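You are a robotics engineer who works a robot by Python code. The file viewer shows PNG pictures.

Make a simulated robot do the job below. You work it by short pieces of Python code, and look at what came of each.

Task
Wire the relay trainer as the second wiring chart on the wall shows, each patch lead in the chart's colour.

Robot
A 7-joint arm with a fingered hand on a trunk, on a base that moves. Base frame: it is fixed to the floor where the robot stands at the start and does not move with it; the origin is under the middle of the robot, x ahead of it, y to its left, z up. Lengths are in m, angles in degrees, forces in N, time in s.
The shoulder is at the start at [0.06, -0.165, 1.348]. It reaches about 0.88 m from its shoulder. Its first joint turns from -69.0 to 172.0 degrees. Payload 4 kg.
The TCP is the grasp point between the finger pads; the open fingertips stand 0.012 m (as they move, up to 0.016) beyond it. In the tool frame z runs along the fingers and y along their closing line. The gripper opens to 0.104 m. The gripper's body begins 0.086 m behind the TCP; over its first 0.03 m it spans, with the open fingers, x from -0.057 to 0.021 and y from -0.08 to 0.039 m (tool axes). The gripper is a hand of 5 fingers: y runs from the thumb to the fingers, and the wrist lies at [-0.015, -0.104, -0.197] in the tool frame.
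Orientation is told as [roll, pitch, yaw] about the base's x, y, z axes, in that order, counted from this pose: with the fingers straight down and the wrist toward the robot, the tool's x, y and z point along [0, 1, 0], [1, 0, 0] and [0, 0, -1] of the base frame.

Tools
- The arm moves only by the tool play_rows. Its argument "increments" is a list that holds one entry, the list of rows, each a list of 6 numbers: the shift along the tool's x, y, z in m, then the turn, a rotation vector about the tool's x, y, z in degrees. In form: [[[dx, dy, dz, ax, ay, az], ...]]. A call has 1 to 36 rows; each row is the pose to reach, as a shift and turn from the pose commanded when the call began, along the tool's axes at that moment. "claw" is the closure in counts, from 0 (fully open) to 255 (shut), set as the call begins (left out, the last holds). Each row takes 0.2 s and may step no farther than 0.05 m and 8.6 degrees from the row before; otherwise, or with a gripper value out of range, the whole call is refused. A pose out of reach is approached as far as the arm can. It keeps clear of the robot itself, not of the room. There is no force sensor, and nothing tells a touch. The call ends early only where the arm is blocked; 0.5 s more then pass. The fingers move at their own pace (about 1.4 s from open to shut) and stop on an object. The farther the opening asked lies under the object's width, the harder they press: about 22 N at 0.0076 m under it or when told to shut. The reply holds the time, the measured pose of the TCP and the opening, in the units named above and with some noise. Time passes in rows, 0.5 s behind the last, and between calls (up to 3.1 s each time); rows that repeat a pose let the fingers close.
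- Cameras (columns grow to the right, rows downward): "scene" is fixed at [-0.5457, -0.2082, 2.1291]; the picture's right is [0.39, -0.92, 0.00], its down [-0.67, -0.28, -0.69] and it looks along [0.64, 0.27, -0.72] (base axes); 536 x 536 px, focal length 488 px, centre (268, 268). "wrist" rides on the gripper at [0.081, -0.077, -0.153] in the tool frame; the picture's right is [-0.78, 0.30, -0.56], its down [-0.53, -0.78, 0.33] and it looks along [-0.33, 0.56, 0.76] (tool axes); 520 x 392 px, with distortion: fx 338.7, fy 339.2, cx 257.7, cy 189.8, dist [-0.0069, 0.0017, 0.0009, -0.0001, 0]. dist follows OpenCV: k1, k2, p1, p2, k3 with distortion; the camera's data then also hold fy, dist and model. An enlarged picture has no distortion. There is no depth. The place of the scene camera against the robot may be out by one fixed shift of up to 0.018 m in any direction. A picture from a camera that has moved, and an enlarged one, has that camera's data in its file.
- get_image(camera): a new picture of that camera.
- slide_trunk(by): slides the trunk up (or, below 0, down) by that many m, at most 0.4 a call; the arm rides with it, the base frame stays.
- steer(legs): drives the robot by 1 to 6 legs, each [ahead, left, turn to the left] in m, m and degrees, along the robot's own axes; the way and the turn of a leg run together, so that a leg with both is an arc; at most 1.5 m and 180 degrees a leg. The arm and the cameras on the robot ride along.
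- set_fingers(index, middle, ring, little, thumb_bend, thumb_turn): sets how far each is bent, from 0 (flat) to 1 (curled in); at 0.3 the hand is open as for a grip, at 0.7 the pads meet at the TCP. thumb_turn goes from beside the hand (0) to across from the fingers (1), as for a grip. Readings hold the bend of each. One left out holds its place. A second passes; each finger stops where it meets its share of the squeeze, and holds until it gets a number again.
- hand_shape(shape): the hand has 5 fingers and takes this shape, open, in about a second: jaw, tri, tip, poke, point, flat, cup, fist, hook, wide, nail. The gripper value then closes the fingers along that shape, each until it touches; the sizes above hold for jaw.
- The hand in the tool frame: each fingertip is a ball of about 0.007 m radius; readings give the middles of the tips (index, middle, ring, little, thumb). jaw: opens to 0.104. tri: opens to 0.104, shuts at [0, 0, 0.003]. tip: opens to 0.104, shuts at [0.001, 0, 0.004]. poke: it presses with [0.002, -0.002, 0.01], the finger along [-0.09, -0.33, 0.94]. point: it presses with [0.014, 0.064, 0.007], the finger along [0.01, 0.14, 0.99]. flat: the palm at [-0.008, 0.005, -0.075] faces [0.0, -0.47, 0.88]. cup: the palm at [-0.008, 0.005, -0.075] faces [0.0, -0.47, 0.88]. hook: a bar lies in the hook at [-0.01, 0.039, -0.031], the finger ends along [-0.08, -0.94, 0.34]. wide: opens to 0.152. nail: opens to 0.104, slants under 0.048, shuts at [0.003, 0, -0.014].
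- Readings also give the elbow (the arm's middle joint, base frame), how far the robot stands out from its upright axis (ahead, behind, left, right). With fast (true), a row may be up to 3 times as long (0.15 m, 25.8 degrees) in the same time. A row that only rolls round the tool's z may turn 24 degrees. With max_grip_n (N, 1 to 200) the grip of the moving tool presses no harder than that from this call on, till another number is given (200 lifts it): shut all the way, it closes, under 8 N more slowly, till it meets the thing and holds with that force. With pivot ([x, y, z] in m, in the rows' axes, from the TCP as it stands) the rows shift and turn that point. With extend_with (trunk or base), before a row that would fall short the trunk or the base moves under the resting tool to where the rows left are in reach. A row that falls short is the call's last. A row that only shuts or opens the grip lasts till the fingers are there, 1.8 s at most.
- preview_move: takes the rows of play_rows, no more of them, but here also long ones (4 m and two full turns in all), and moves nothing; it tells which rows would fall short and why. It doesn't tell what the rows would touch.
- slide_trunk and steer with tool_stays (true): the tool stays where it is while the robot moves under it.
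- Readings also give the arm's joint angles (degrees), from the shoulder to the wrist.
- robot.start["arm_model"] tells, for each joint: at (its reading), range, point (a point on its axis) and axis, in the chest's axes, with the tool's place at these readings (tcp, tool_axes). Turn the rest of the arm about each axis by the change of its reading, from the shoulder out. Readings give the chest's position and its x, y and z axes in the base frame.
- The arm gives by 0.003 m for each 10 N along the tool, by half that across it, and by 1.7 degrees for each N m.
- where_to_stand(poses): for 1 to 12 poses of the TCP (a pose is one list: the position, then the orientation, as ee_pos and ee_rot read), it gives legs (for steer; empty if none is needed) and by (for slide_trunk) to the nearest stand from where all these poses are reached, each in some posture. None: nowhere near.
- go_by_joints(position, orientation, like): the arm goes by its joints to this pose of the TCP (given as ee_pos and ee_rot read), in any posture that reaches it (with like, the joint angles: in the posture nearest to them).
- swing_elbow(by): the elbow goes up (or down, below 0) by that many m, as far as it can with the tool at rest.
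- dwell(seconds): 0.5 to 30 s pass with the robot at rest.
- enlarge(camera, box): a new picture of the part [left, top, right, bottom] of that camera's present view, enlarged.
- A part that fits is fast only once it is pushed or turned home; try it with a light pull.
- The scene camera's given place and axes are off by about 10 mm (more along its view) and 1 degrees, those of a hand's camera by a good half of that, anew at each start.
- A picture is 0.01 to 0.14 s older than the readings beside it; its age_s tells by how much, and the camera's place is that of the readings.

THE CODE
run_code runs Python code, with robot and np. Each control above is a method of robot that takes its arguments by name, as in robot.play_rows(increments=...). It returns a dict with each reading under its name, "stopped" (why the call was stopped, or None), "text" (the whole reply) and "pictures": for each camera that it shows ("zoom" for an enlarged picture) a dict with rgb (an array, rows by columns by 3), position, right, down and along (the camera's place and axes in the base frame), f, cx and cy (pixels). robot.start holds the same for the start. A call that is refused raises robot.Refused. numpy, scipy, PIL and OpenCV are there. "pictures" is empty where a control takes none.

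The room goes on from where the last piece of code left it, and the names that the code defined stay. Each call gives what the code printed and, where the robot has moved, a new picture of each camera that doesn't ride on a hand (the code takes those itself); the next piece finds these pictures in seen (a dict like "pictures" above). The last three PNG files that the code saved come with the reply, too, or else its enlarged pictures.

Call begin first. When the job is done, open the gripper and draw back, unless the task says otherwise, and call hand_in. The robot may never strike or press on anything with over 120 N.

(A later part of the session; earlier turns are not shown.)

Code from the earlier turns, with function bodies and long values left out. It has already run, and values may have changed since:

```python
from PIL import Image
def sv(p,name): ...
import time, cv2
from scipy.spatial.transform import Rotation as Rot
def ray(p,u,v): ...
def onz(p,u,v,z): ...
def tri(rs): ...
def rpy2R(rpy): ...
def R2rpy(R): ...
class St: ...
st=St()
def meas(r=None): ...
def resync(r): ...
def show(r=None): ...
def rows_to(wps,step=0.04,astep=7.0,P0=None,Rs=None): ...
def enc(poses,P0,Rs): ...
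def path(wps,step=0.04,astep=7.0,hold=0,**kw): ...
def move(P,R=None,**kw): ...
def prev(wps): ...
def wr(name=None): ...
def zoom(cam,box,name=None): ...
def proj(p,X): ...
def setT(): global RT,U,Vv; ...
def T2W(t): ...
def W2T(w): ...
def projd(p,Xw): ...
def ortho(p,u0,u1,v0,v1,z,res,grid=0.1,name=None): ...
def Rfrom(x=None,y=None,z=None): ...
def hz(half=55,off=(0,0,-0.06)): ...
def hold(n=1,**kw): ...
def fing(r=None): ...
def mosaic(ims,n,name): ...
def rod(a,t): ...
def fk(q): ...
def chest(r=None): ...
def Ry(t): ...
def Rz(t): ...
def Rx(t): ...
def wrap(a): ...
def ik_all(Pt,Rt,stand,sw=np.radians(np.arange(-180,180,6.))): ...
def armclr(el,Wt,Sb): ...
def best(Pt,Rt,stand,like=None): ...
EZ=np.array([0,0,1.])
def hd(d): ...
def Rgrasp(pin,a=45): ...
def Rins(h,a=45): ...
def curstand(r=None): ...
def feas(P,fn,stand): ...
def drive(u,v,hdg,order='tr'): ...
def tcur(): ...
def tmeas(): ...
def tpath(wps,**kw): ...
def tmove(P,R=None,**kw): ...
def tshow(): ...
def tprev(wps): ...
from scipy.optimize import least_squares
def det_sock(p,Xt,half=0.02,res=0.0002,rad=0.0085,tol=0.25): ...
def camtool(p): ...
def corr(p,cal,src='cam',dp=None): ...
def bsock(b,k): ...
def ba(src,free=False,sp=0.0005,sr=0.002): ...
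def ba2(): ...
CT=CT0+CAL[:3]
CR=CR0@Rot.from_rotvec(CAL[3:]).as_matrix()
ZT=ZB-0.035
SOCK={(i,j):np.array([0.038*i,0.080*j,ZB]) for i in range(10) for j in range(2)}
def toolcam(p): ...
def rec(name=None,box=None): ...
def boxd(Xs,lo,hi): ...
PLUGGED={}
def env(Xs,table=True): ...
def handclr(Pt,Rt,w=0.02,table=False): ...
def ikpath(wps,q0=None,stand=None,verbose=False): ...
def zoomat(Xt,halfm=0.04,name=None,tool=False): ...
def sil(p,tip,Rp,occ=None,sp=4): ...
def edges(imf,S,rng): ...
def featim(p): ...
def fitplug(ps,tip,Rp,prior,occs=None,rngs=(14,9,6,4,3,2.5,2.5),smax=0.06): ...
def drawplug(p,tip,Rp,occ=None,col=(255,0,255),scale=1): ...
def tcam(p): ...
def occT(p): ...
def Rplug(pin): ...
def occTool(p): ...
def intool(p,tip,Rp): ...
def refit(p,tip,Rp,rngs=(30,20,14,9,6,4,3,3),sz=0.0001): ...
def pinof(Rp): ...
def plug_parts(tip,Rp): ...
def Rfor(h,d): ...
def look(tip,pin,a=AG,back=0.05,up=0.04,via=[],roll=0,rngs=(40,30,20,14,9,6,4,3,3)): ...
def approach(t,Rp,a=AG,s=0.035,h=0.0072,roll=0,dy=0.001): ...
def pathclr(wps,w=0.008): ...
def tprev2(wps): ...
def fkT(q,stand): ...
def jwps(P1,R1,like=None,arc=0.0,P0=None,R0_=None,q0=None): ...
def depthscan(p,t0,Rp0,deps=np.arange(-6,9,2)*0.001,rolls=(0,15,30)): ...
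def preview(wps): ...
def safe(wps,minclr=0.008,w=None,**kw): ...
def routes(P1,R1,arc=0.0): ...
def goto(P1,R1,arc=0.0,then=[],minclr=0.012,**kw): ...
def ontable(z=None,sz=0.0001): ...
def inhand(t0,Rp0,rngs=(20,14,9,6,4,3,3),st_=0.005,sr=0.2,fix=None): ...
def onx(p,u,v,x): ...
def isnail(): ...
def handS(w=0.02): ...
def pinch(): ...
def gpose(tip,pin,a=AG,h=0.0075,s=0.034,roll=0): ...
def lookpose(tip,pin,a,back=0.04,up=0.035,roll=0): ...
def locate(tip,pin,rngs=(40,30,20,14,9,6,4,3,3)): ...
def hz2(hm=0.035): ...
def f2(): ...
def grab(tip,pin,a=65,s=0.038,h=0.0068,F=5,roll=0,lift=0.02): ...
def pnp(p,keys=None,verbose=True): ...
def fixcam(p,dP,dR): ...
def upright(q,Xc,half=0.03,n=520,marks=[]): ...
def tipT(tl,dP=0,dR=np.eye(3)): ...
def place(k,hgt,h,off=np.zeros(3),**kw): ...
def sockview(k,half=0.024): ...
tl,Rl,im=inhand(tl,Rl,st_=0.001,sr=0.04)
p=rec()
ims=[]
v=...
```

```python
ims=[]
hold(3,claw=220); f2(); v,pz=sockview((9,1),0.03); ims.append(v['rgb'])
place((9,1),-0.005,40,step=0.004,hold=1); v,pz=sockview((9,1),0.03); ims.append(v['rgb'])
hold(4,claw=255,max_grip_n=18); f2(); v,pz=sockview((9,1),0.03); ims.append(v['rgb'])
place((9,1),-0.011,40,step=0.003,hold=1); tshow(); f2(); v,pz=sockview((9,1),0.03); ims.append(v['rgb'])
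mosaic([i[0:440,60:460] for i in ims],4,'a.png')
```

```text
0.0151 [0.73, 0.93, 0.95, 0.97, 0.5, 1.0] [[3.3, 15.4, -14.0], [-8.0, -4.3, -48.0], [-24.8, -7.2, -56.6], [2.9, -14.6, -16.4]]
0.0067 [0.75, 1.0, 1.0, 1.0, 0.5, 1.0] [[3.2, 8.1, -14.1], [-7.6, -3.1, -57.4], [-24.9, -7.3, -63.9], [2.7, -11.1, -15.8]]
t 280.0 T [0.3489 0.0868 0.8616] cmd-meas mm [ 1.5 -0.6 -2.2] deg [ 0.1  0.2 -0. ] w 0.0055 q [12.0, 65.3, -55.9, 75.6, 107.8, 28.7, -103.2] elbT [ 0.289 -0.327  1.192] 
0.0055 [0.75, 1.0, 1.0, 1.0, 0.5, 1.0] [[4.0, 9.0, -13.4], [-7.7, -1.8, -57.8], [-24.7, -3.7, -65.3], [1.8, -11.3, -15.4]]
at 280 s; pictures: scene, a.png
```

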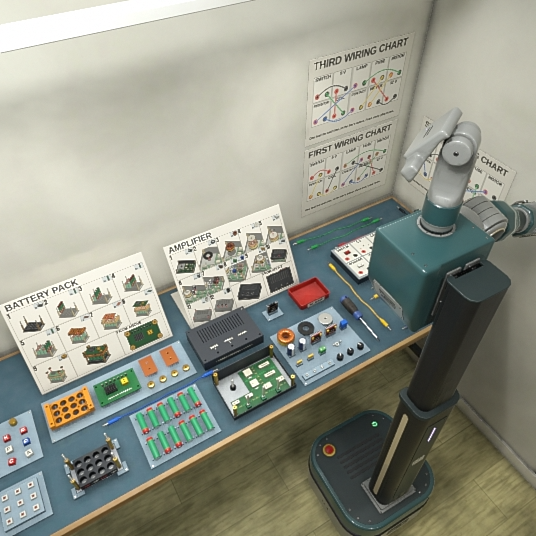

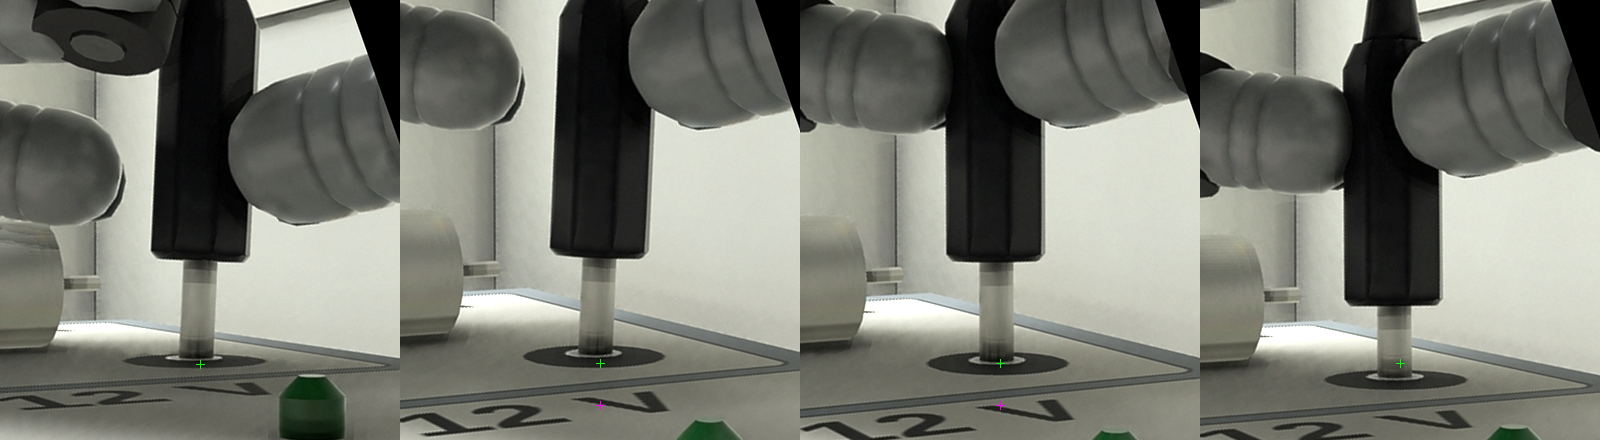

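```python
ims=[]
for hg in (-0.015,-0.018,-0.020):
    place((9,1),hg,40,step=0.003,hold=1); tshow(); f2(); v,pz=sockview((9,1),0.03); ims.append(v['rgb'])
mosaic([i[0:440,60:460] for i in ims],3,'a.png')
```

```text
t 281.1 T [0.3491 0.0868 0.8592] cmd-meas mm [ 1.3 -0.6 -3.8] deg [-0.2  0.2 -0.1] w 0.0052 q [12.0, 64.8, -55.9, 75.0, 107.1, 28.9, -102.6] elbT [ 0.288 -0.326  1.186] 
0.0052 [0.75, 1.0, 1.0, 1.0, 0.5, 1.0] [[5.2, 9.3, -13.3], [-7.7, -1.8, -57.8], [-24.7, -3.7, -65.3], [1.8, -11.3, -15.4]]
t 281.9 T [0.3477 0.0869 0.8571] cmd-meas mm [ 2.7 -0.7 -4.7] deg [-0.2  0.2 -0.1] w 0.0056 q [11.9, 64.6, -55.9, 74.6, 106.3, 28.9, -101.9] elbT [ 0.287 -0.327  1.19 ] 
0.0056 [0.75, 1.0, 1.0, 1.0, 0.5, 1.0] [[3.9, 8.5, -14.1], [-7.7, -1.8, -57.8], [-24.7, -3.7, -65.3], [1.6, -11.7, -15.5]]
t 282.3 T [0.3499 0.0869 0.8571] cmd-meas mm [ 0.5 -0.7 -6.7] deg [-0.2  0.2 -0.1] w 0.0056 q [12.0, 64.3, -55.9, 74.2, 106.0, 28.8, -101.7] elbT [ 0.284 -0.324  1.186] 
0.0056 [0.75, 1.0, 1.0, 1.0, 0.5, 1.0] [[3.9, 8.5, -14.1], [-7.7, -1.8, -57.8], [-24.7, -3.7, -65.3], [1.6, -11.7, -15.5]]
at 282 s; pictures: scene, a.png
```

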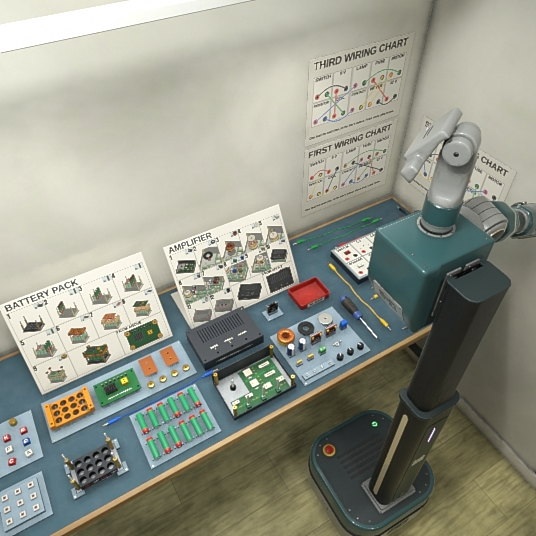

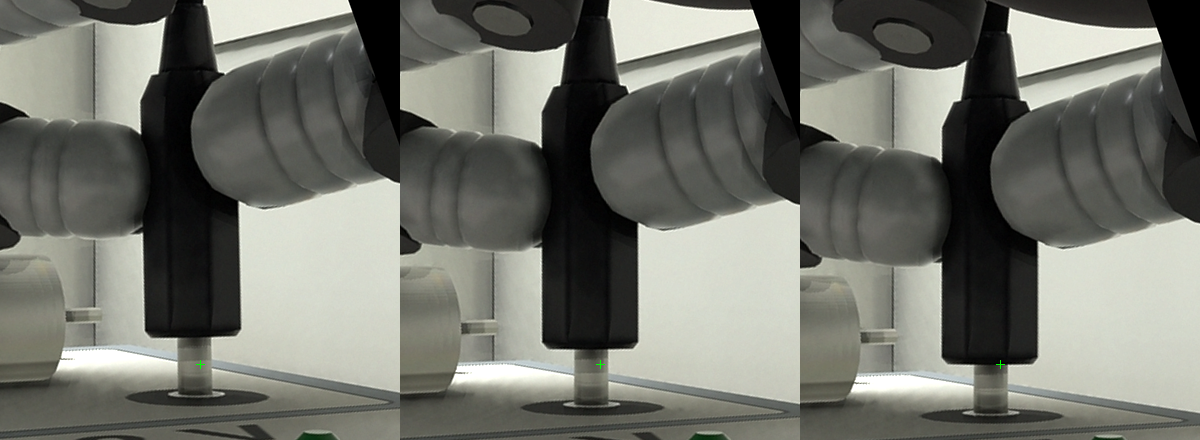

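```python
print(st.last['chest position'],st.last['chest axes'])
ims=[]
hold(5); tshow(); v,pz=sockview((9,1),0.03); ims.append(v['rgb'])
place((9,1),-0.012,40,step=0.003,hold=2); tshow(); print(st.last['chest position'],st.last['chest axes']); v,pz=sockview((9,1),0.03); ims.append(v['rgb'])
hold(3,claw=215); f2(); tshow(); v,pz=sockview((9,1),0.03); ims.append(v['rgb'])
mosaic([i[0:460,60:460] for i in ims],3,'a.png'); rec('b.png');
```

```text
[0.2987, -0.2575, 1.3414] [[0.6092, 0.793, 0.0], [-0.793, 0.6092, 0.0026], [0.002, -0.0016, 1.0]]
t 283.4 T [0.3499 0.0869 0.857 ] cmd-meas mm [ 0.5 -0.7 -6.6] deg [-0.2  0.2 -0.1] w 0.0056 q [12.0, 64.3, -55.9, 74.2, 106.0, 28.8, -101.7] elbT [ 0.284 -0.324  1.186] 
t 284.8 T [0.3491 0.0858 0.858 ] cmd-meas mm [1.3 0.3 0.4] deg [ 0.5  0.  -0.1] w 0.0064 q [11.7, 65.1, -55.8, 75.5, 107.6, 28.8, -103.1] elbT [ 0.287 -0.326  1.187] 
[0.3025, -0.2563, 1.3421] [[0.6092, 0.793, -0.0013], [-0.793, 0.6092, 0.004], [0.004, -0.0014, 1.0]]
0.0168 [0.73, 0.93, 0.97, 0.97, 0.5, 1.0] [[3.1, 16.3, -14.0], [-8.8, -4.2, -47.6], [-25.4, -6.2, -58.4], [2.8, -15.9, -15.1]]
t 286.5 T [0.3489 0.086  0.858 ] cmd-meas mm [1.5 0.2 0.4] deg [ 0.4 -0.  -0.1] w 0.0168 q [11.7, 65.1, -55.8, 75.5, 107.6, 28.8, -103.1] elbT [ 0.287 -0.326  1.187]
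at 287 s; pictures: scene, a.png, b.png
```

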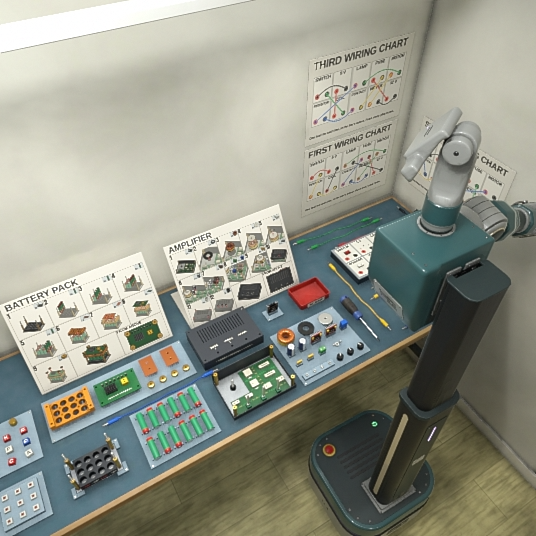

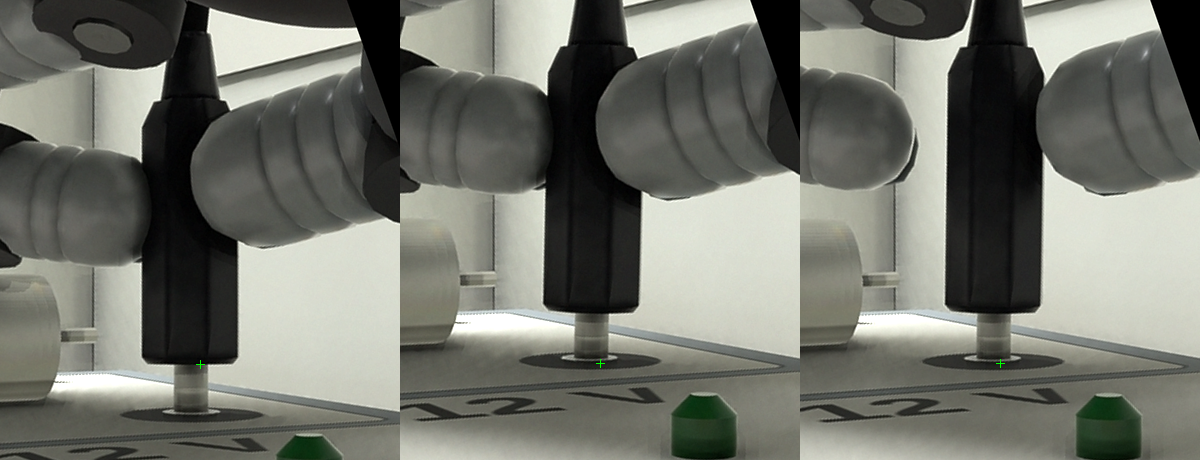

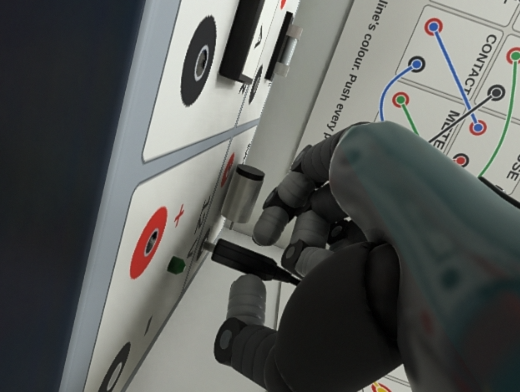

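```python
ims=[]
place((9,1),-0.0015,40,step=0.004,hold=1)
hold(4,claw=255,max_grip_n=22); f2(); v,pz=sockview((9,1),0.034); ims.append(v['rgb'])
for hg in (-0.011,-0.015,-0.018):
    place((9,1),hg,40,step=0.003,hold=1); tshow(); print(st.last['chest axes'][2]); f2(); v,pz=sockview((9,1),0.034); ims.append(v['rgb'])
mosaic([i[0:470,60:460] for i in ims],4,'a.png')
```

```text
0.0035 [0.75, 0.99, 1.0, 1.0, 0.5, 1.0] [[3.9, 7.8, -12.8], [-8.8, -3.5, -56.0], [-25.1, -4.4, -62.5], [1.9, -12.3, -15.7]]
t 290.9 T [0.349  0.0876 0.8634] cmd-meas mm [ 1.4 -1.4 -4. ] deg [-0.1  0.1 -0. ] w 0.0029 q [11.8, 65.4, -55.4, 75.9, 108.0, 28.6, -103.4] elbT [ 0.288 -0.328  1.19 ] 
[0.0025, -0.0013, 1.0]
0.0029 [0.75, 1.0, 1.0, 1.0, 0.5, 1.0] [[3.7, 6.5, -14.5], [-9.7, -1.6, -58.4], [-24.7, -3.7, -64.0], [0.9, -11.4, -14.9]]
t 291.6 T [0.3485 0.0879 0.8625] cmd-meas mm [ 1.9 -1.8 -7.1] deg [-0.2  0.1 -0. ] w 0.003 q [11.8, 64.9, -55.4, 75.2, 107.1, 28.6, -102.6] elbT [ 0.289 -0.328  1.189] 
[0.0015, -0.0015, 1.0]
0.003 [0.75, 1.0, 1.0, 1.0, 0.5, 1.0] [[3.7, 6.5, -14.5], [-9.7, -1.6, -58.4], [-24.7, -3.7, -64.0], [0.9, -11.4, -14.9]]
t 292.1 T [0.3485 0.0881 0.8622] cmd-meas mm [ 1.9 -1.9 -9.8] deg [-0.4  0.1 -0. ] w 0.0028 q [11.9, 64.7, -55.4, 74.8, 106.6, 28.6, -102.1] elbT [ 0.286 -0.325  1.187] 
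[0.0008, -0.0015, 1.0]
0.0028 [0.75, 1.0, 1.0, 1.0, 0.5, 1.0] [[3.7, 6.5, -14.5], [-9.7, -1.6, -58.4], [-24.7, -3.7, -64.0], [0.9, -11.4, -14.9]]
at 292 s; pictures: scene, a.png
```

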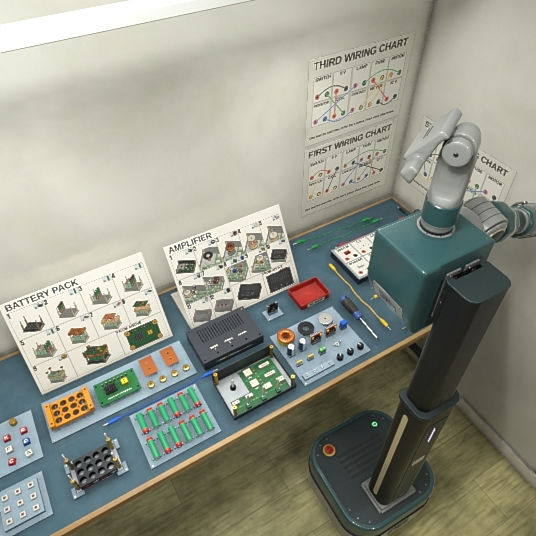

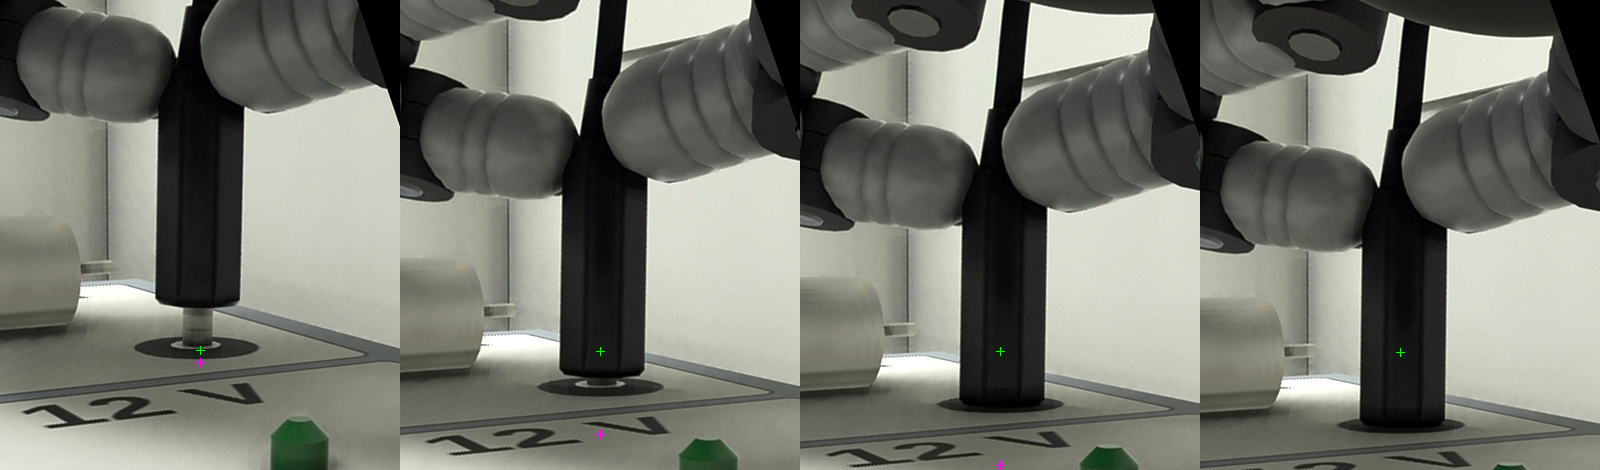

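```python
place((9,1),-0.0065,40,step=0.004,hold=1); hold(3,claw=200); f2()
PLUGGED[(9,1)]='black'
v,pz=sockview((9,1),0.034); Image.fromarray(v['rgb']).save('c.png')
P0,R0c=tcur()
tmove(P0-0.03*hd(40)+[0,0,0.008],R0c,step=0.015)
tmove(P0-0.09*hd(40)+[0,0,0.05],R0c,step=0.02,hold=1)
def upfull(p,name=None,half=0.55,n=700,ctr=(200,196)):
    q=tcam(p); o,d=ray(q,*ctr); v=upright(q,o+d,half,n); 
    if name: Image.fromarray(v['rgb']).save(name)
    return v
p=rec(); upfull(p,'a.png')
goto([0.25,-0.03,1.0],Rins(60,0),hold=2); tshow()
p=rec('b.png')
```

```text
0.023 [0.72, 0.93, 0.95, 0.96, 0.5, 1.0] [[1.9, 18.7, -13.8], [-8.1, -3.8, -46.7], [-25.3, -7.5, -56.1], [1.9, -19.2, -14.5]]
t 300.6 T [ 0.2487 -0.0309  1.0004] cmd-meas mm [ 1.3  0.9 -0.4] deg [ 0.2  0.1 -0.4] w 0.0228 q [-24.5, 100.9, -11.4, 93.3, 147.5, -44.6, -92.8] elbT [ 0.322 -0.327  1.387]
at 301 s; pictures: scene, c.png, a.png, b.png
```

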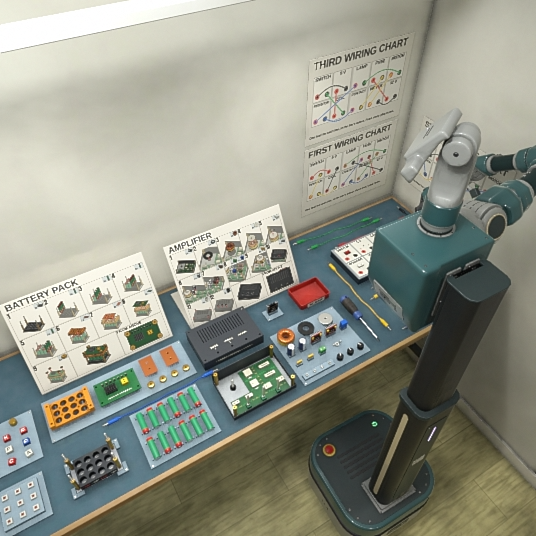

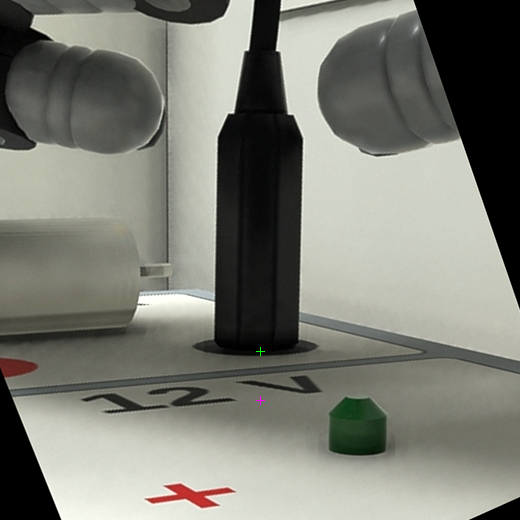

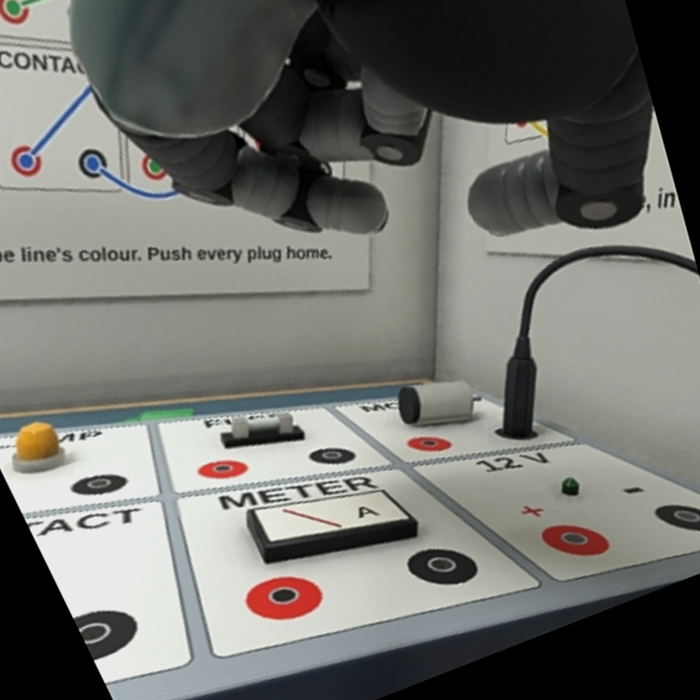

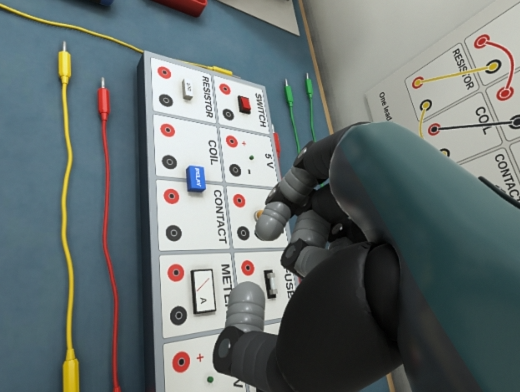

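```python
goto([0.33,-0.04,1.0],Rins(20,5),hold=2); tshow()
p=rec('a.png')
ortho(p,0.14,0.44,-0.28,0.1,ZT+0.0055,0.0006,grid=0.02,name='b.png');
```

```text
t 302.4 T [ 0.3279 -0.0386  1.0017] cmd-meas mm [ 2.1 -1.4 -1.7] deg [ 0.1 -0.3 -0.4] w 0.0228 q [7.4, 105.7, -51.2, 99.3, 152.4, -15.5, -72.7] elbT [ 0.319 -0.368  1.421]
at 302 s; pictures: scene, a.png, b.png
```

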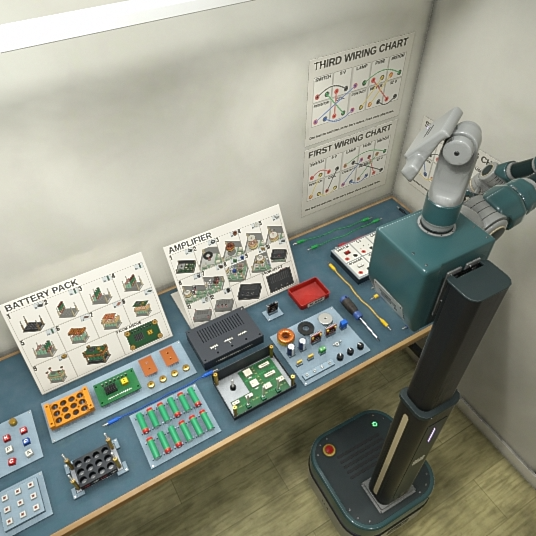

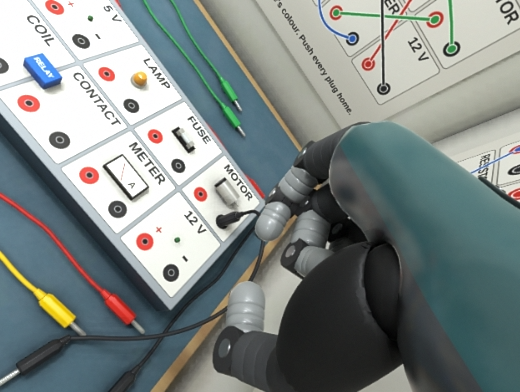

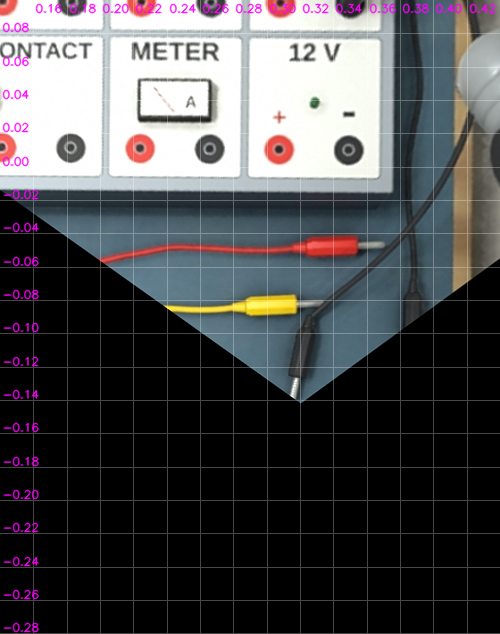

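```python
def colmap(im,col):
    x=im.astype(np.float32)+1; s=x.sum(2); r,g,b=x[...,0]/s,x[...,1]/s,x[...,2]/s
    sg=lambda t:1/(1+np.exp(-t))
    if col=='red': return sg((r-0.5)/0.03)*sg((0.3-g)/0.02)
    if col=='yellow': return sg((0.2-b)/0.02)*sg((g-0.34)/0.015)*sg((r-0.38)/0.02)
    if col=='green': return sg((g-0.47)/0.02)*sg((0.3-r)/0.02)
    if col=='blue': return sg((b-0.53)/0.02)
    mat=np.median(s[(b-r)>0.08]) if ((b-r)>0.08).sum()>100 else 250
    neutral=sg((0.075-np.abs(b-r))/0.012)
    if col=='black': return neutral*sg((0.75*mat-s)/(0.06*mat))
    if col=='pin': return neutral*sg((s-0.8*mat)/(0.08*mat))
def handmask(p,grow=0.004):
    H=handS(st.last['grip_width'])[:-12]; q=toolcam(p); m=np.zeros(p['rgb'].shape[:2],np.uint8)
    for x in H:
        d=(x[:3]-CT)@CR[:,2]
        if d>0.02: c=projd(q,[x[:3]])[0]; cv2.circle(m,(int(c[0]),int(c[1])),int(q['f']*(x[3]+grow)/d),255,-1)
    return m
def findplug(p,col,ctr,rad=0.03,pin=None,dpin=180,res=0.0006):
    h=rad+0.045; z=ZT+0.0055; a=(ctr[0]-h,ctr[0]+h,ctr[1]-h,ctr[1]+h,z,res)
    im=ortho(p,*a,grid=0); pm=dict(p); pm['rgb']=np.dstack([255-handmask(p)]*3); ok=ortho(pm,*a,grid=0)[...,0]>128
    cm=colmap(im,col)*ok; pn=colmap(im,'pin')*ok; n=int(0.036/res); g=(np.arange(2*n+1)-n)*res; gx,gy=np.meshgrid(g,-g); best_=(-9,)
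    for an in (np.arange(0,360,4) if pin is None else pin+np.arange(-dpin,dpin+1,4)):
        c,s=np.cos(np.radians(an)),np.sin(np.radians(an)); S=0.03-(gx*c+gy*s); L=np.abs(-gx*s+gy*c)
        body=(S>0.017)&(S<0.046)&(L<0.0055); pin_=(S>0)&(S<0.017)&(L<0.002); rel=(S>=0.046)&(S<0.056)&(L<0.0027)
        sur=(S>0.008)&(S<0.055)&(L<0.010)&~body&~rel; psur=(S>-0.004)&(S<0.016)&(L<0.005)&~pin_
        k1=((body|rel)/(body|rel).sum()-0.8*sur/sur.sum()).astype(np.float32); k2=(pin_/pin_.sum()-0.7*psur/psur.sum()).astype(np.float32)
        sc=cv2.matchTemplate(cm.astype(np.float32),k1,cv2.TM_CCORR)+0.35*cv2.matchTemplate(pn.astype(np.float32),k2,cv2.TM_CCORR)
        i,j=np.unravel_index(sc.argmax(),sc.shape)
        if sc[i,j]>best_[0]: best_=(sc[i,j],np.array([a[0]+(j+n)*res,a[3]-(i+n)*res,z])+0.03*hd(an),an)
    return best_
def locate(tip,pin,col,rad=0.02,dpin=32):
    t=np.array([tip[0],tip[1],ZT+0.0055]); p=rec()
    sc,t,pin=findplug(p,col,t-0.03*hd(pin),rad,pin,dpin)
    p=zoomat(t-0.027*hd(pin),0.035)
    t2,Rp,info,im=refit(p,t,Rplug(pin),(12,9,6,4,3,3)); print('look',round(float(sc),2),t2,round(pinof(Rp),1),'moved',round(np.linalg.norm(t2-t)*1000,1),info)
    st.okloc=sc>0.55 and np.linalg.norm(t2-t)<0.004
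    return t2,Rp,im
def grab(tip,pin,col,a=65,s=0.038,h=0.0068,F=5,roll=0,lift=0.02,op=200,dpin=32,rad=0.02):
    tip,Rp,im0=locate(tip,pin,col,rad,dpin); st.ims=[im0]
    if not st.okloc: print('NOT FOUND'); return None
    P,R=gpose(tip,pinof(Rp),a,h,s,roll); P=P+R@[0,0.001,0]
    c=handclr(P,R,st.last['grip_width']).min()
    if c<0.001: print('no room',c); return None
    if not safe([(P+[0,0,0.025],R),(P+[0,0,0.006],R)],minclr=0.001,step=0.015,hold=2): return None
    p=zoomat(pinch()+0.008*(R.T@Rp[:,2]),0.03,tool=True); t2,Rp2,info,im1=refit(p,tip,Rp,(12,9,6,4,3,3)); print('near',t2,round(pinof(Rp2),1),info); st.ims.append(im1)
    if np.linalg.norm(t2-tip)<0.004 and abs(wrap(pinof(Rp2)-pinof(Rp)))<8: tip,Rp=t2,Rp2
    P,R=gpose(tip,pinof(Rp),a,h,s,roll); P=P+R@[0,0.001,0]
    tmove(P,R,hold=2); hold(6,claw=255,max_grip_n=F)
    tl,Rl=R.T@(tip+[0,0,0.001]-P),R.T@Rp
    tmove(P+[0,0,lift],R,step=0.008,hold=1); st.last=robot.set_fingers(little=1.0)
    tl,Rl,im3=inhand(tl,Rl,st_=0.001,sr=0.04); st.ims.append(im3)
    ft=np.array(st.last['fingertips']); gap=np.linalg.norm(ft[0]-ft[4])
    if gap<0.019: print('EMPTY/poor grip',gap); return None
    return tl,Rl
def putdown(tip,pin,a,s=0.038,via=[],up=0.05):
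    P,R=gpose(tip,pin,a,0.0085,s)
    if not safe(via+[(P+[0,0,0.02],R)],minclr=0.002,step=0.02,astep=6): return False
    tmove(P,R,step=0.008,hold=1); hold(3,claw=200,max_grip_n=12); tmove(P+[0,0,up],R,step=0.015,hold=1); return True
print(goto(*lookpose([-0.031,-0.0995],183,90,up=0.05),arc=0.03,hold=2)); tshow()
g=grab([-0.031,-0.0995],183,'yellow',a=90,s=0.03)
mosaic(st.ims,3,'a.png')
```

```text
True
t 307.0 T [ 0.0457 -0.0979  0.8436] cmd-meas mm [ 0.   2.4 -0.6] deg [-0.1 -0.4 -0.4] w 0.0228 q [39.6, 70.4, -103.0, 122.9, -12.8, -50.5, 98.3] elbT [ 0.302 -0.289  1.239] 
look 1.19 [-0.0315 -0.1     0.8055] -177.1 moved 0.9 {'n': 171, 'inl': 0.96, 'med': 0.07}
near [-0.0305 -0.1001  0.8056] -177.1 {'n': 157, 'inl': 0.87, 'med': 0.21}
tip [ 33.6  -3.2 -12.6] dy -0.032 a 89.7 s 30.5 off up,y -1.5 -0.5 gap 22.4 w 0.0067 {'n': 128, 'inl': 0.91, 'med': 0.07}
at 313 s; pictures: scene, a.png
```

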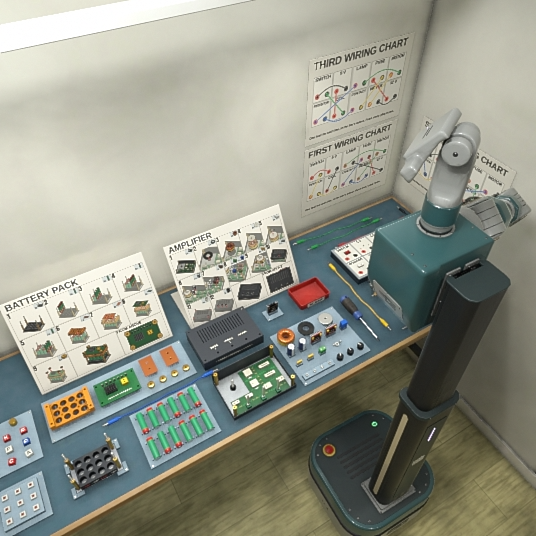

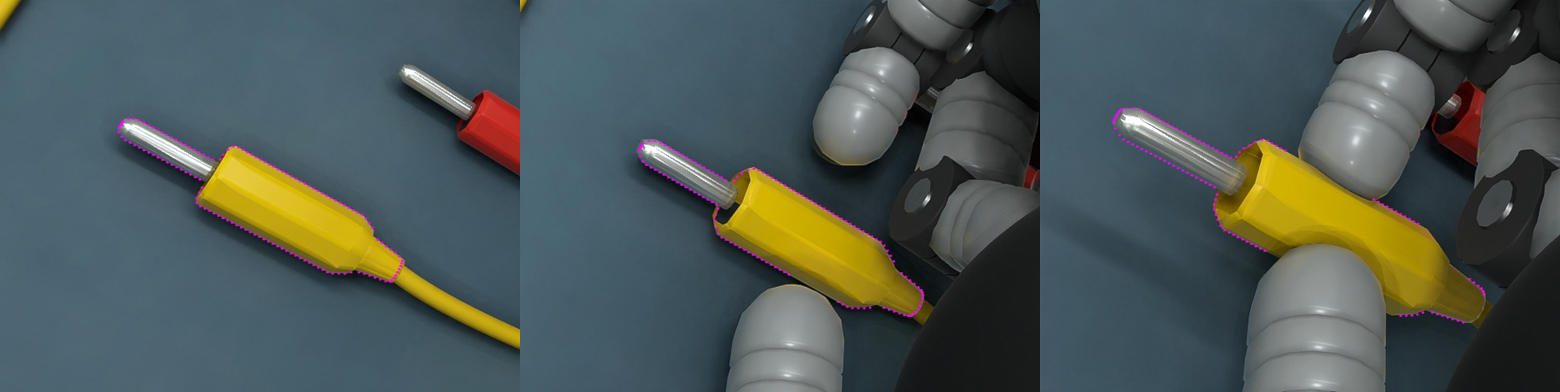

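```python
P0,R0c=tcur()
print(putdown([-0.04,-0.185],190,90,s=0.03,via=[(np.array([-0.045,-0.14,P0[2]+0.005]),R0c)]))
def survey(P,R,box=None,name='a.png',res=0.0006,arc=0.02):
    ok=goto(P,R,arc=arc,hold=2); p=rec(name)
    if box: ortho(p,*box,ZT+0.0055,res,grid=0.02,name='b.png')
    return p
p=survey([0.27,-0.14,0.92],Rins(50,-10),(0.1,0.44,-0.29,-0.02))
tshow()
```

```text
True
 route clr 0.001
 route clr 0.001
 route clr 0.001
 route clr 0.001
 route clr 0.001
NO ROUTE
t 319.3 T [-0.0072 -0.1826  0.8456] cmd-meas mm [-0.5  3.3 -1.6] deg [ 0.1 -0.1  0.1] w 0.0239 q [31.3, 67.5, -108.0, 130.9, -25.9, -60.4, 98.7] elbT [ 0.295 -0.297  1.213]
at 319 s; pictures: scene, a.png, b.png
```

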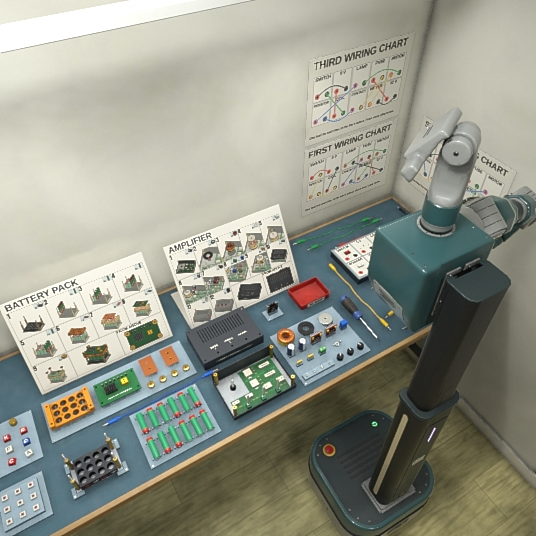

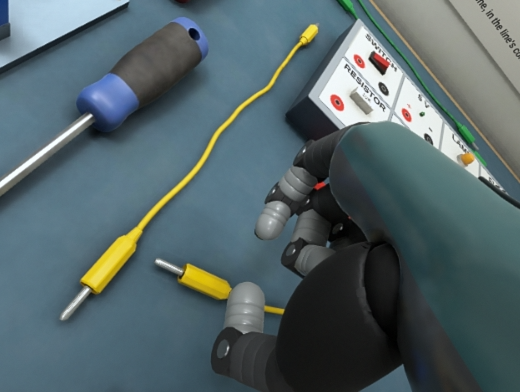

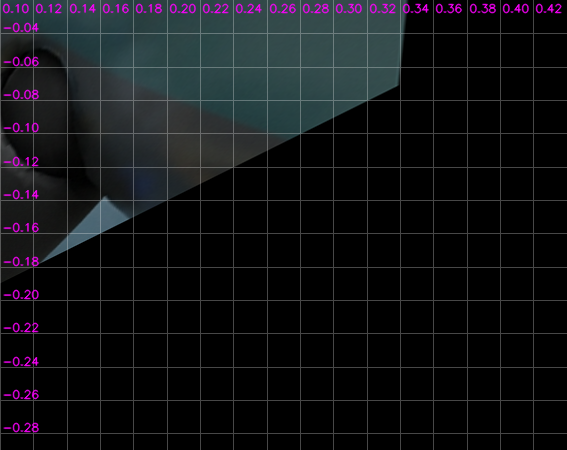

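```python
p=survey([0.35,-0.11,0.90],Rgrasp(170,90),(0.1,0.44,-0.29,-0.02)); tshow()
```

```text
t 322.6 T [ 0.3491 -0.108   0.9011] cmd-meas mm [ 0.9 -2.  -1.1] deg [ 0.1 -0.1 -0.3] w 0.0239 q [41.7, 99.2, -97.1, 100.3, -19.4, -6.6, 114.7] elbT [ 0.326 -0.396  1.364]
at 323 s; pictures: scene, a.png, b.png
```

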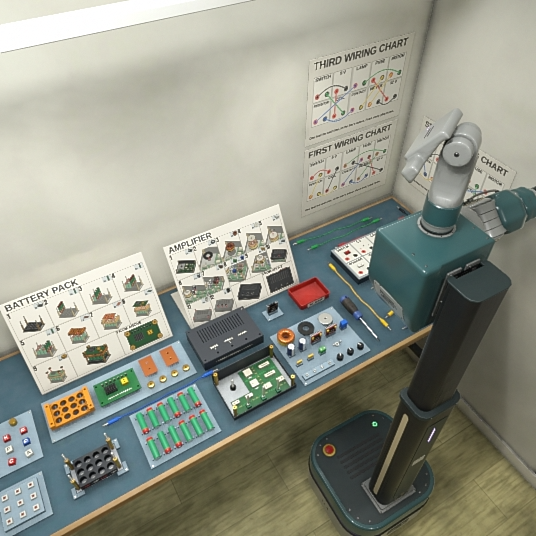

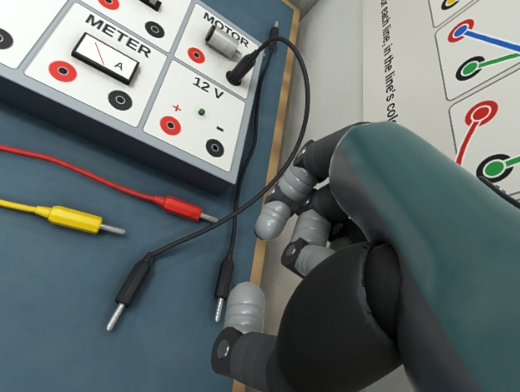

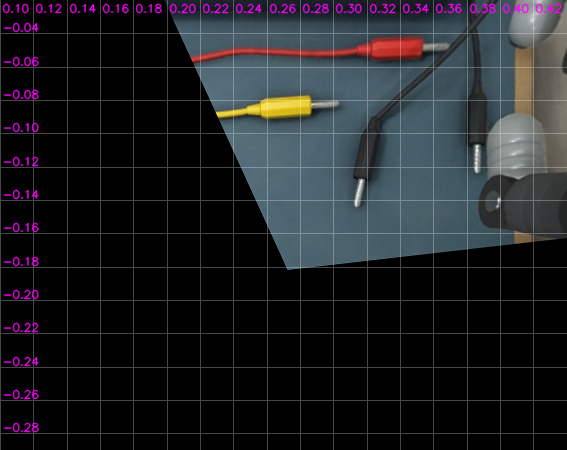

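```python
P,R=lookpose([0.303,-0.082],6,90,up=0.05)
tmove([0.22,-0.13,0.91],Rgrasp(190,90))
print(goto(P+[0,0,0.03],R,arc=0.01,then=[(P,R)],hold=2)); tshow()
g=grab([0.303,-0.082],6,'yellow',a=90,s=0.03)
mosaic(st.ims,3,'a.png')
if g: print(putdown([0.315,-0.205],-5,90,s=0.03))
```

```text
True
t 331.7 T [ 0.2261 -0.0889  0.843 ] cmd-meas mm [ 0.6 -1.1  0. ] deg [ 0.1 -0.1 -0.5] w 0.0239 q [73.6, 59.0, -122.7, 82.3, -82.3, 78.3, 13.7] elbT [ 0.273 -0.191  1.278] 
look 1.17 [ 0.3033 -0.082   0.8056] 4.1 moved 0.7 {'n': 171, 'inl': 0.95, 'med': 0.1}
near [ 0.3036 -0.0806  0.8057] 4.1 {'n': 154, 'inl': 0.96, 'med': 0.31}
tip [ 32.4  -3.2 -13.7] dy -0.038 a 91.6 s 28.5 off up,y -1.6 0.2 gap 22.2 w 0.0068 {'n': 132, 'inl': 0.87, 'med': 0.35}
True
at 343 s; pictures: scene, a.png
```

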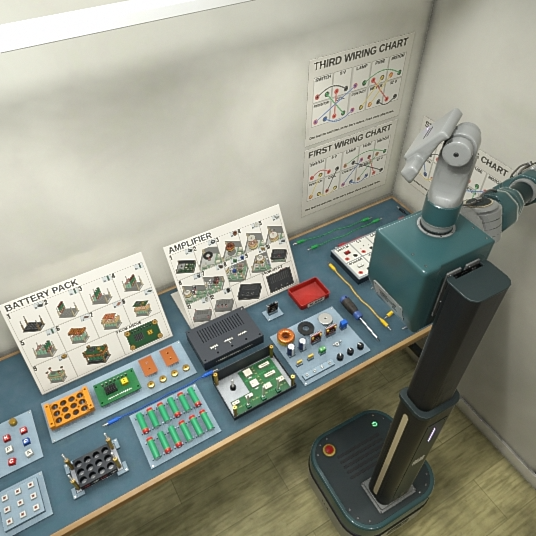

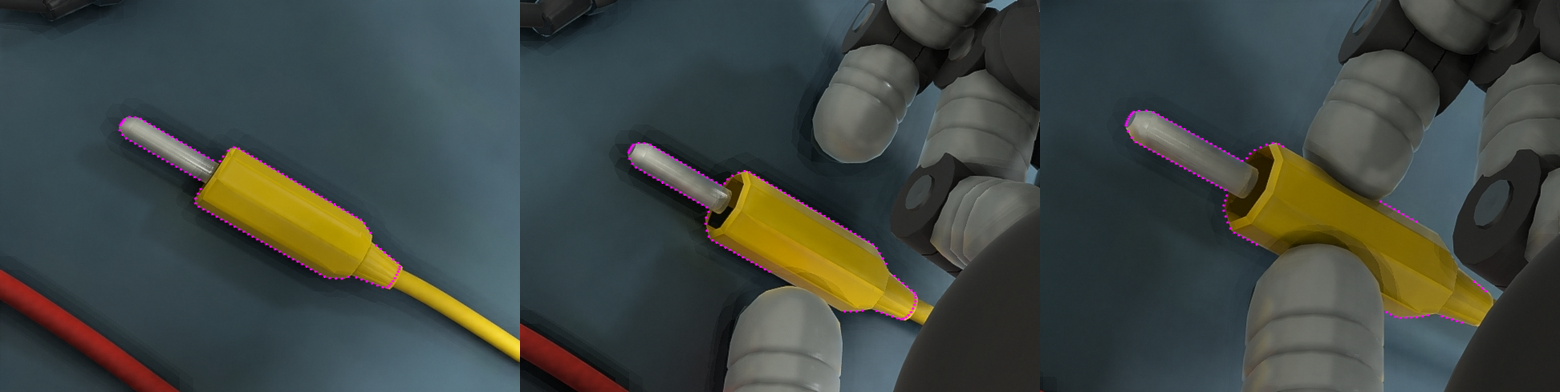

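```python
P,R=lookpose([0.314,-0.144],259,-90,up=0.05)
print(goto(P,R,arc=0.01,hold=2)); tshow()
g=grab([0.314,-0.144],259,'black',a=-90,s=0.032)
ims=list(st.ims)
if g:
    print(putdown([0.205,-0.118],195,-90,s=0.032))
    P,R=lookpose([0.205,-0.118],195,65,up=0.05)
    tmove([0.2,-0.14,0.91],tcur()[1])
    print(goto(P+[-0.03,-0.01,0.04],R,then=[(P,R)],hold=2)); tshow()
    ims.append(rec()['rgb'])
mosaic(ims,2,'a.png')
```

```text
True
t 346.9 T [ 0.308  -0.1753  0.8426] cmd-meas mm [0.1 1.1 0.4] deg [ 0.4 -0.2 -0.3] w 0.0223 q [66.3, 81.3, -125.8, 109.7, -144.9, 71.3, -21.8] elbT [ 0.319 -0.314  1.3  ] 
look 1.06 [ 0.3144 -0.1426  0.8056] -101.9 moved 0.8 {'n': 169, 'inl': 0.82, 'med': 0.17}
near [ 0.3146 -0.1447  0.8055] -101.9 {'n': 148, 'inl': 0.67, 'med': 0.37}
tip [-29.8  -3.1 -12.4] dy 0.001 a -90.4 s 32.9 off up,y 1.2 0.6 gap 22.5 w 0.0065 {'n': 86, 'inl': 0.6, 'med': 0.79}
True
 route clr -0.011
 route clr -0.011
 route clr -0.011
 route clr -0.046
 route clr -0.011
NO ROUTE
False
t 361.8 T [ 0.1994 -0.142   0.9097] cmd-meas mm [0.6 2.  0.3] deg [ 0.2  0.1 -0.4] w 0.0235 q [66.7, 72.4, -105.2, 106.4, -95.9, 91.5, 20.1] elbT [ 0.308 -0.262  1.291]
at 362 s; pictures: scene, a.png
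```

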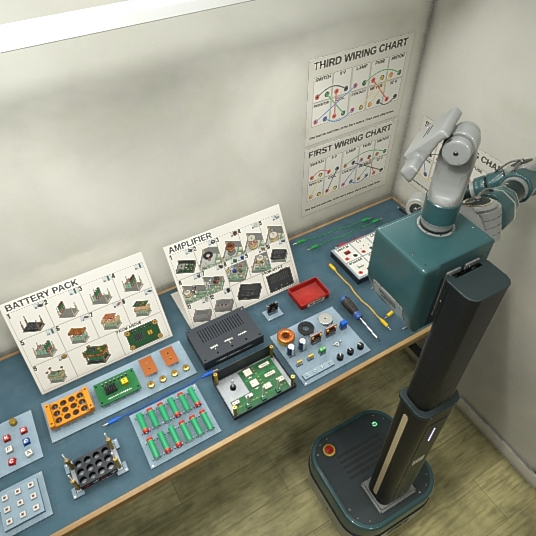

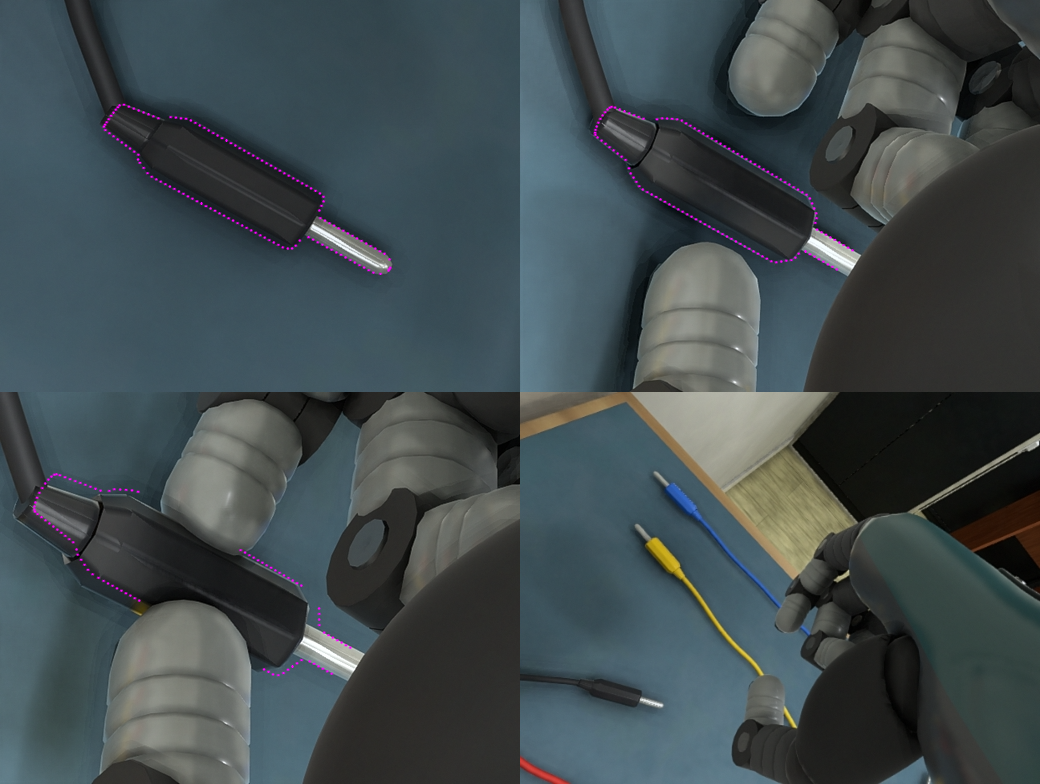

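```python
def grab(tip,pin,col,a=65,s=0.038,h=0.0068,F=5,roll=0,lift=0.02,dpin=32,rad=0.02,turn=None,pre=None):
    if pre is None:
        tip,Rp,im0=locate(tip,pin,col,rad,dpin); st.ims=[im0]; st.loc=(tip,Rp)
        if not st.okloc: print('NOT FOUND'); return None
    else: tip,Rp=pre; st.ims=[]
    P,R=gpose(tip,pinof(Rp),a,h,s,roll); P=P+R@[0,0.001,0]
    c=handclr(P,R,st.last['grip_width']).min()
    if c<0.001: print('no room',c); return None
    if turn is not None:
        if not safe([(turn,tcur()[1])]) or not goto(turn,R): return None
        if not safe([(P+[0,0,0.06],R)],minclr=0.001): return None
    if not safe([(P+[0,0,0.025],R),(P+[0,0,0.008],R)],minclr=0.001,step=0.015,hold=2): return None
    p=zoomat(pinch()+0.008*(R.T@Rp[:,2]),0.03,tool=True); t2,Rp2,info,im1=refit(p,tip,Rp,(20,14,9,6,4,3,3)); print('near',t2,round(pinof(Rp2),1),info); st.ims.append(im1)
    if np.linalg.norm(t2-tip)<0.005 and abs(wrap(pinof(Rp2)-pinof(Rp)))<6: tip,Rp=t2,Rp2
    else: print('near fit rejected'); return None
    P,R=gpose(tip,pinof(Rp),a,h,s,roll); P=P+R@[0,0.001,0]
    tmove(P,R,step=0.004,hold=2); hold(6,claw=255,max_grip_n=F)
    tl,Rl=R.T@(tip+[0,0,0.001]-P),R.T@Rp
    tmove(P+[0,0,lift],R,step=0.008,hold=1); st.last=robot.set_fingers(little=1.0)
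    tl,Rl,im3=inhand(tl,Rl,st_=0.001,sr=0.04); st.ims.append(im3)
    ft=np.array(st.last['fingertips']); gap=np.linalg.norm(ft[0]-ft[4])
    if gap<0.019: print('EMPTY/poor grip',gap); return None
    return tl,Rl
g=grab([0.205,-0.118],195,'black',turn=np.array([0.16,-0.14,0.92])); tshow()
mosaic(st.ims,3,'a.png')
```

```text
look 1.14 [ 0.2061 -0.1161  0.8055] -157.2 moved 0.2 {'n': 170, 'inl': 0.9, 'med': 0.27}
near [ 0.2069 -0.1173  0.8056] -157.1 {'n': 172, 'inl': 0.85, 'med': 0.23}
tip [36.4 -2.6  4. ] dy -0.033 a 66.6 s 37.8 off up,y -3.1 0.7 gap 22.7 w 0.007 {'n': 105, 'inl': 0.47, 'med': 1.14}
t 377.2 T [ 0.2387 -0.1038  0.812 ] cmd-meas mm [-0.5  0.8  0.5] deg [ 0.1  0.  -0.3] w 0.007 q [45.2, 76.4, -109.1, 72.2, 7.2, 38.7, 79.3] elbT [ 0.31  -0.308  1.268]
at 377 s; pictures: scene, a.png
```

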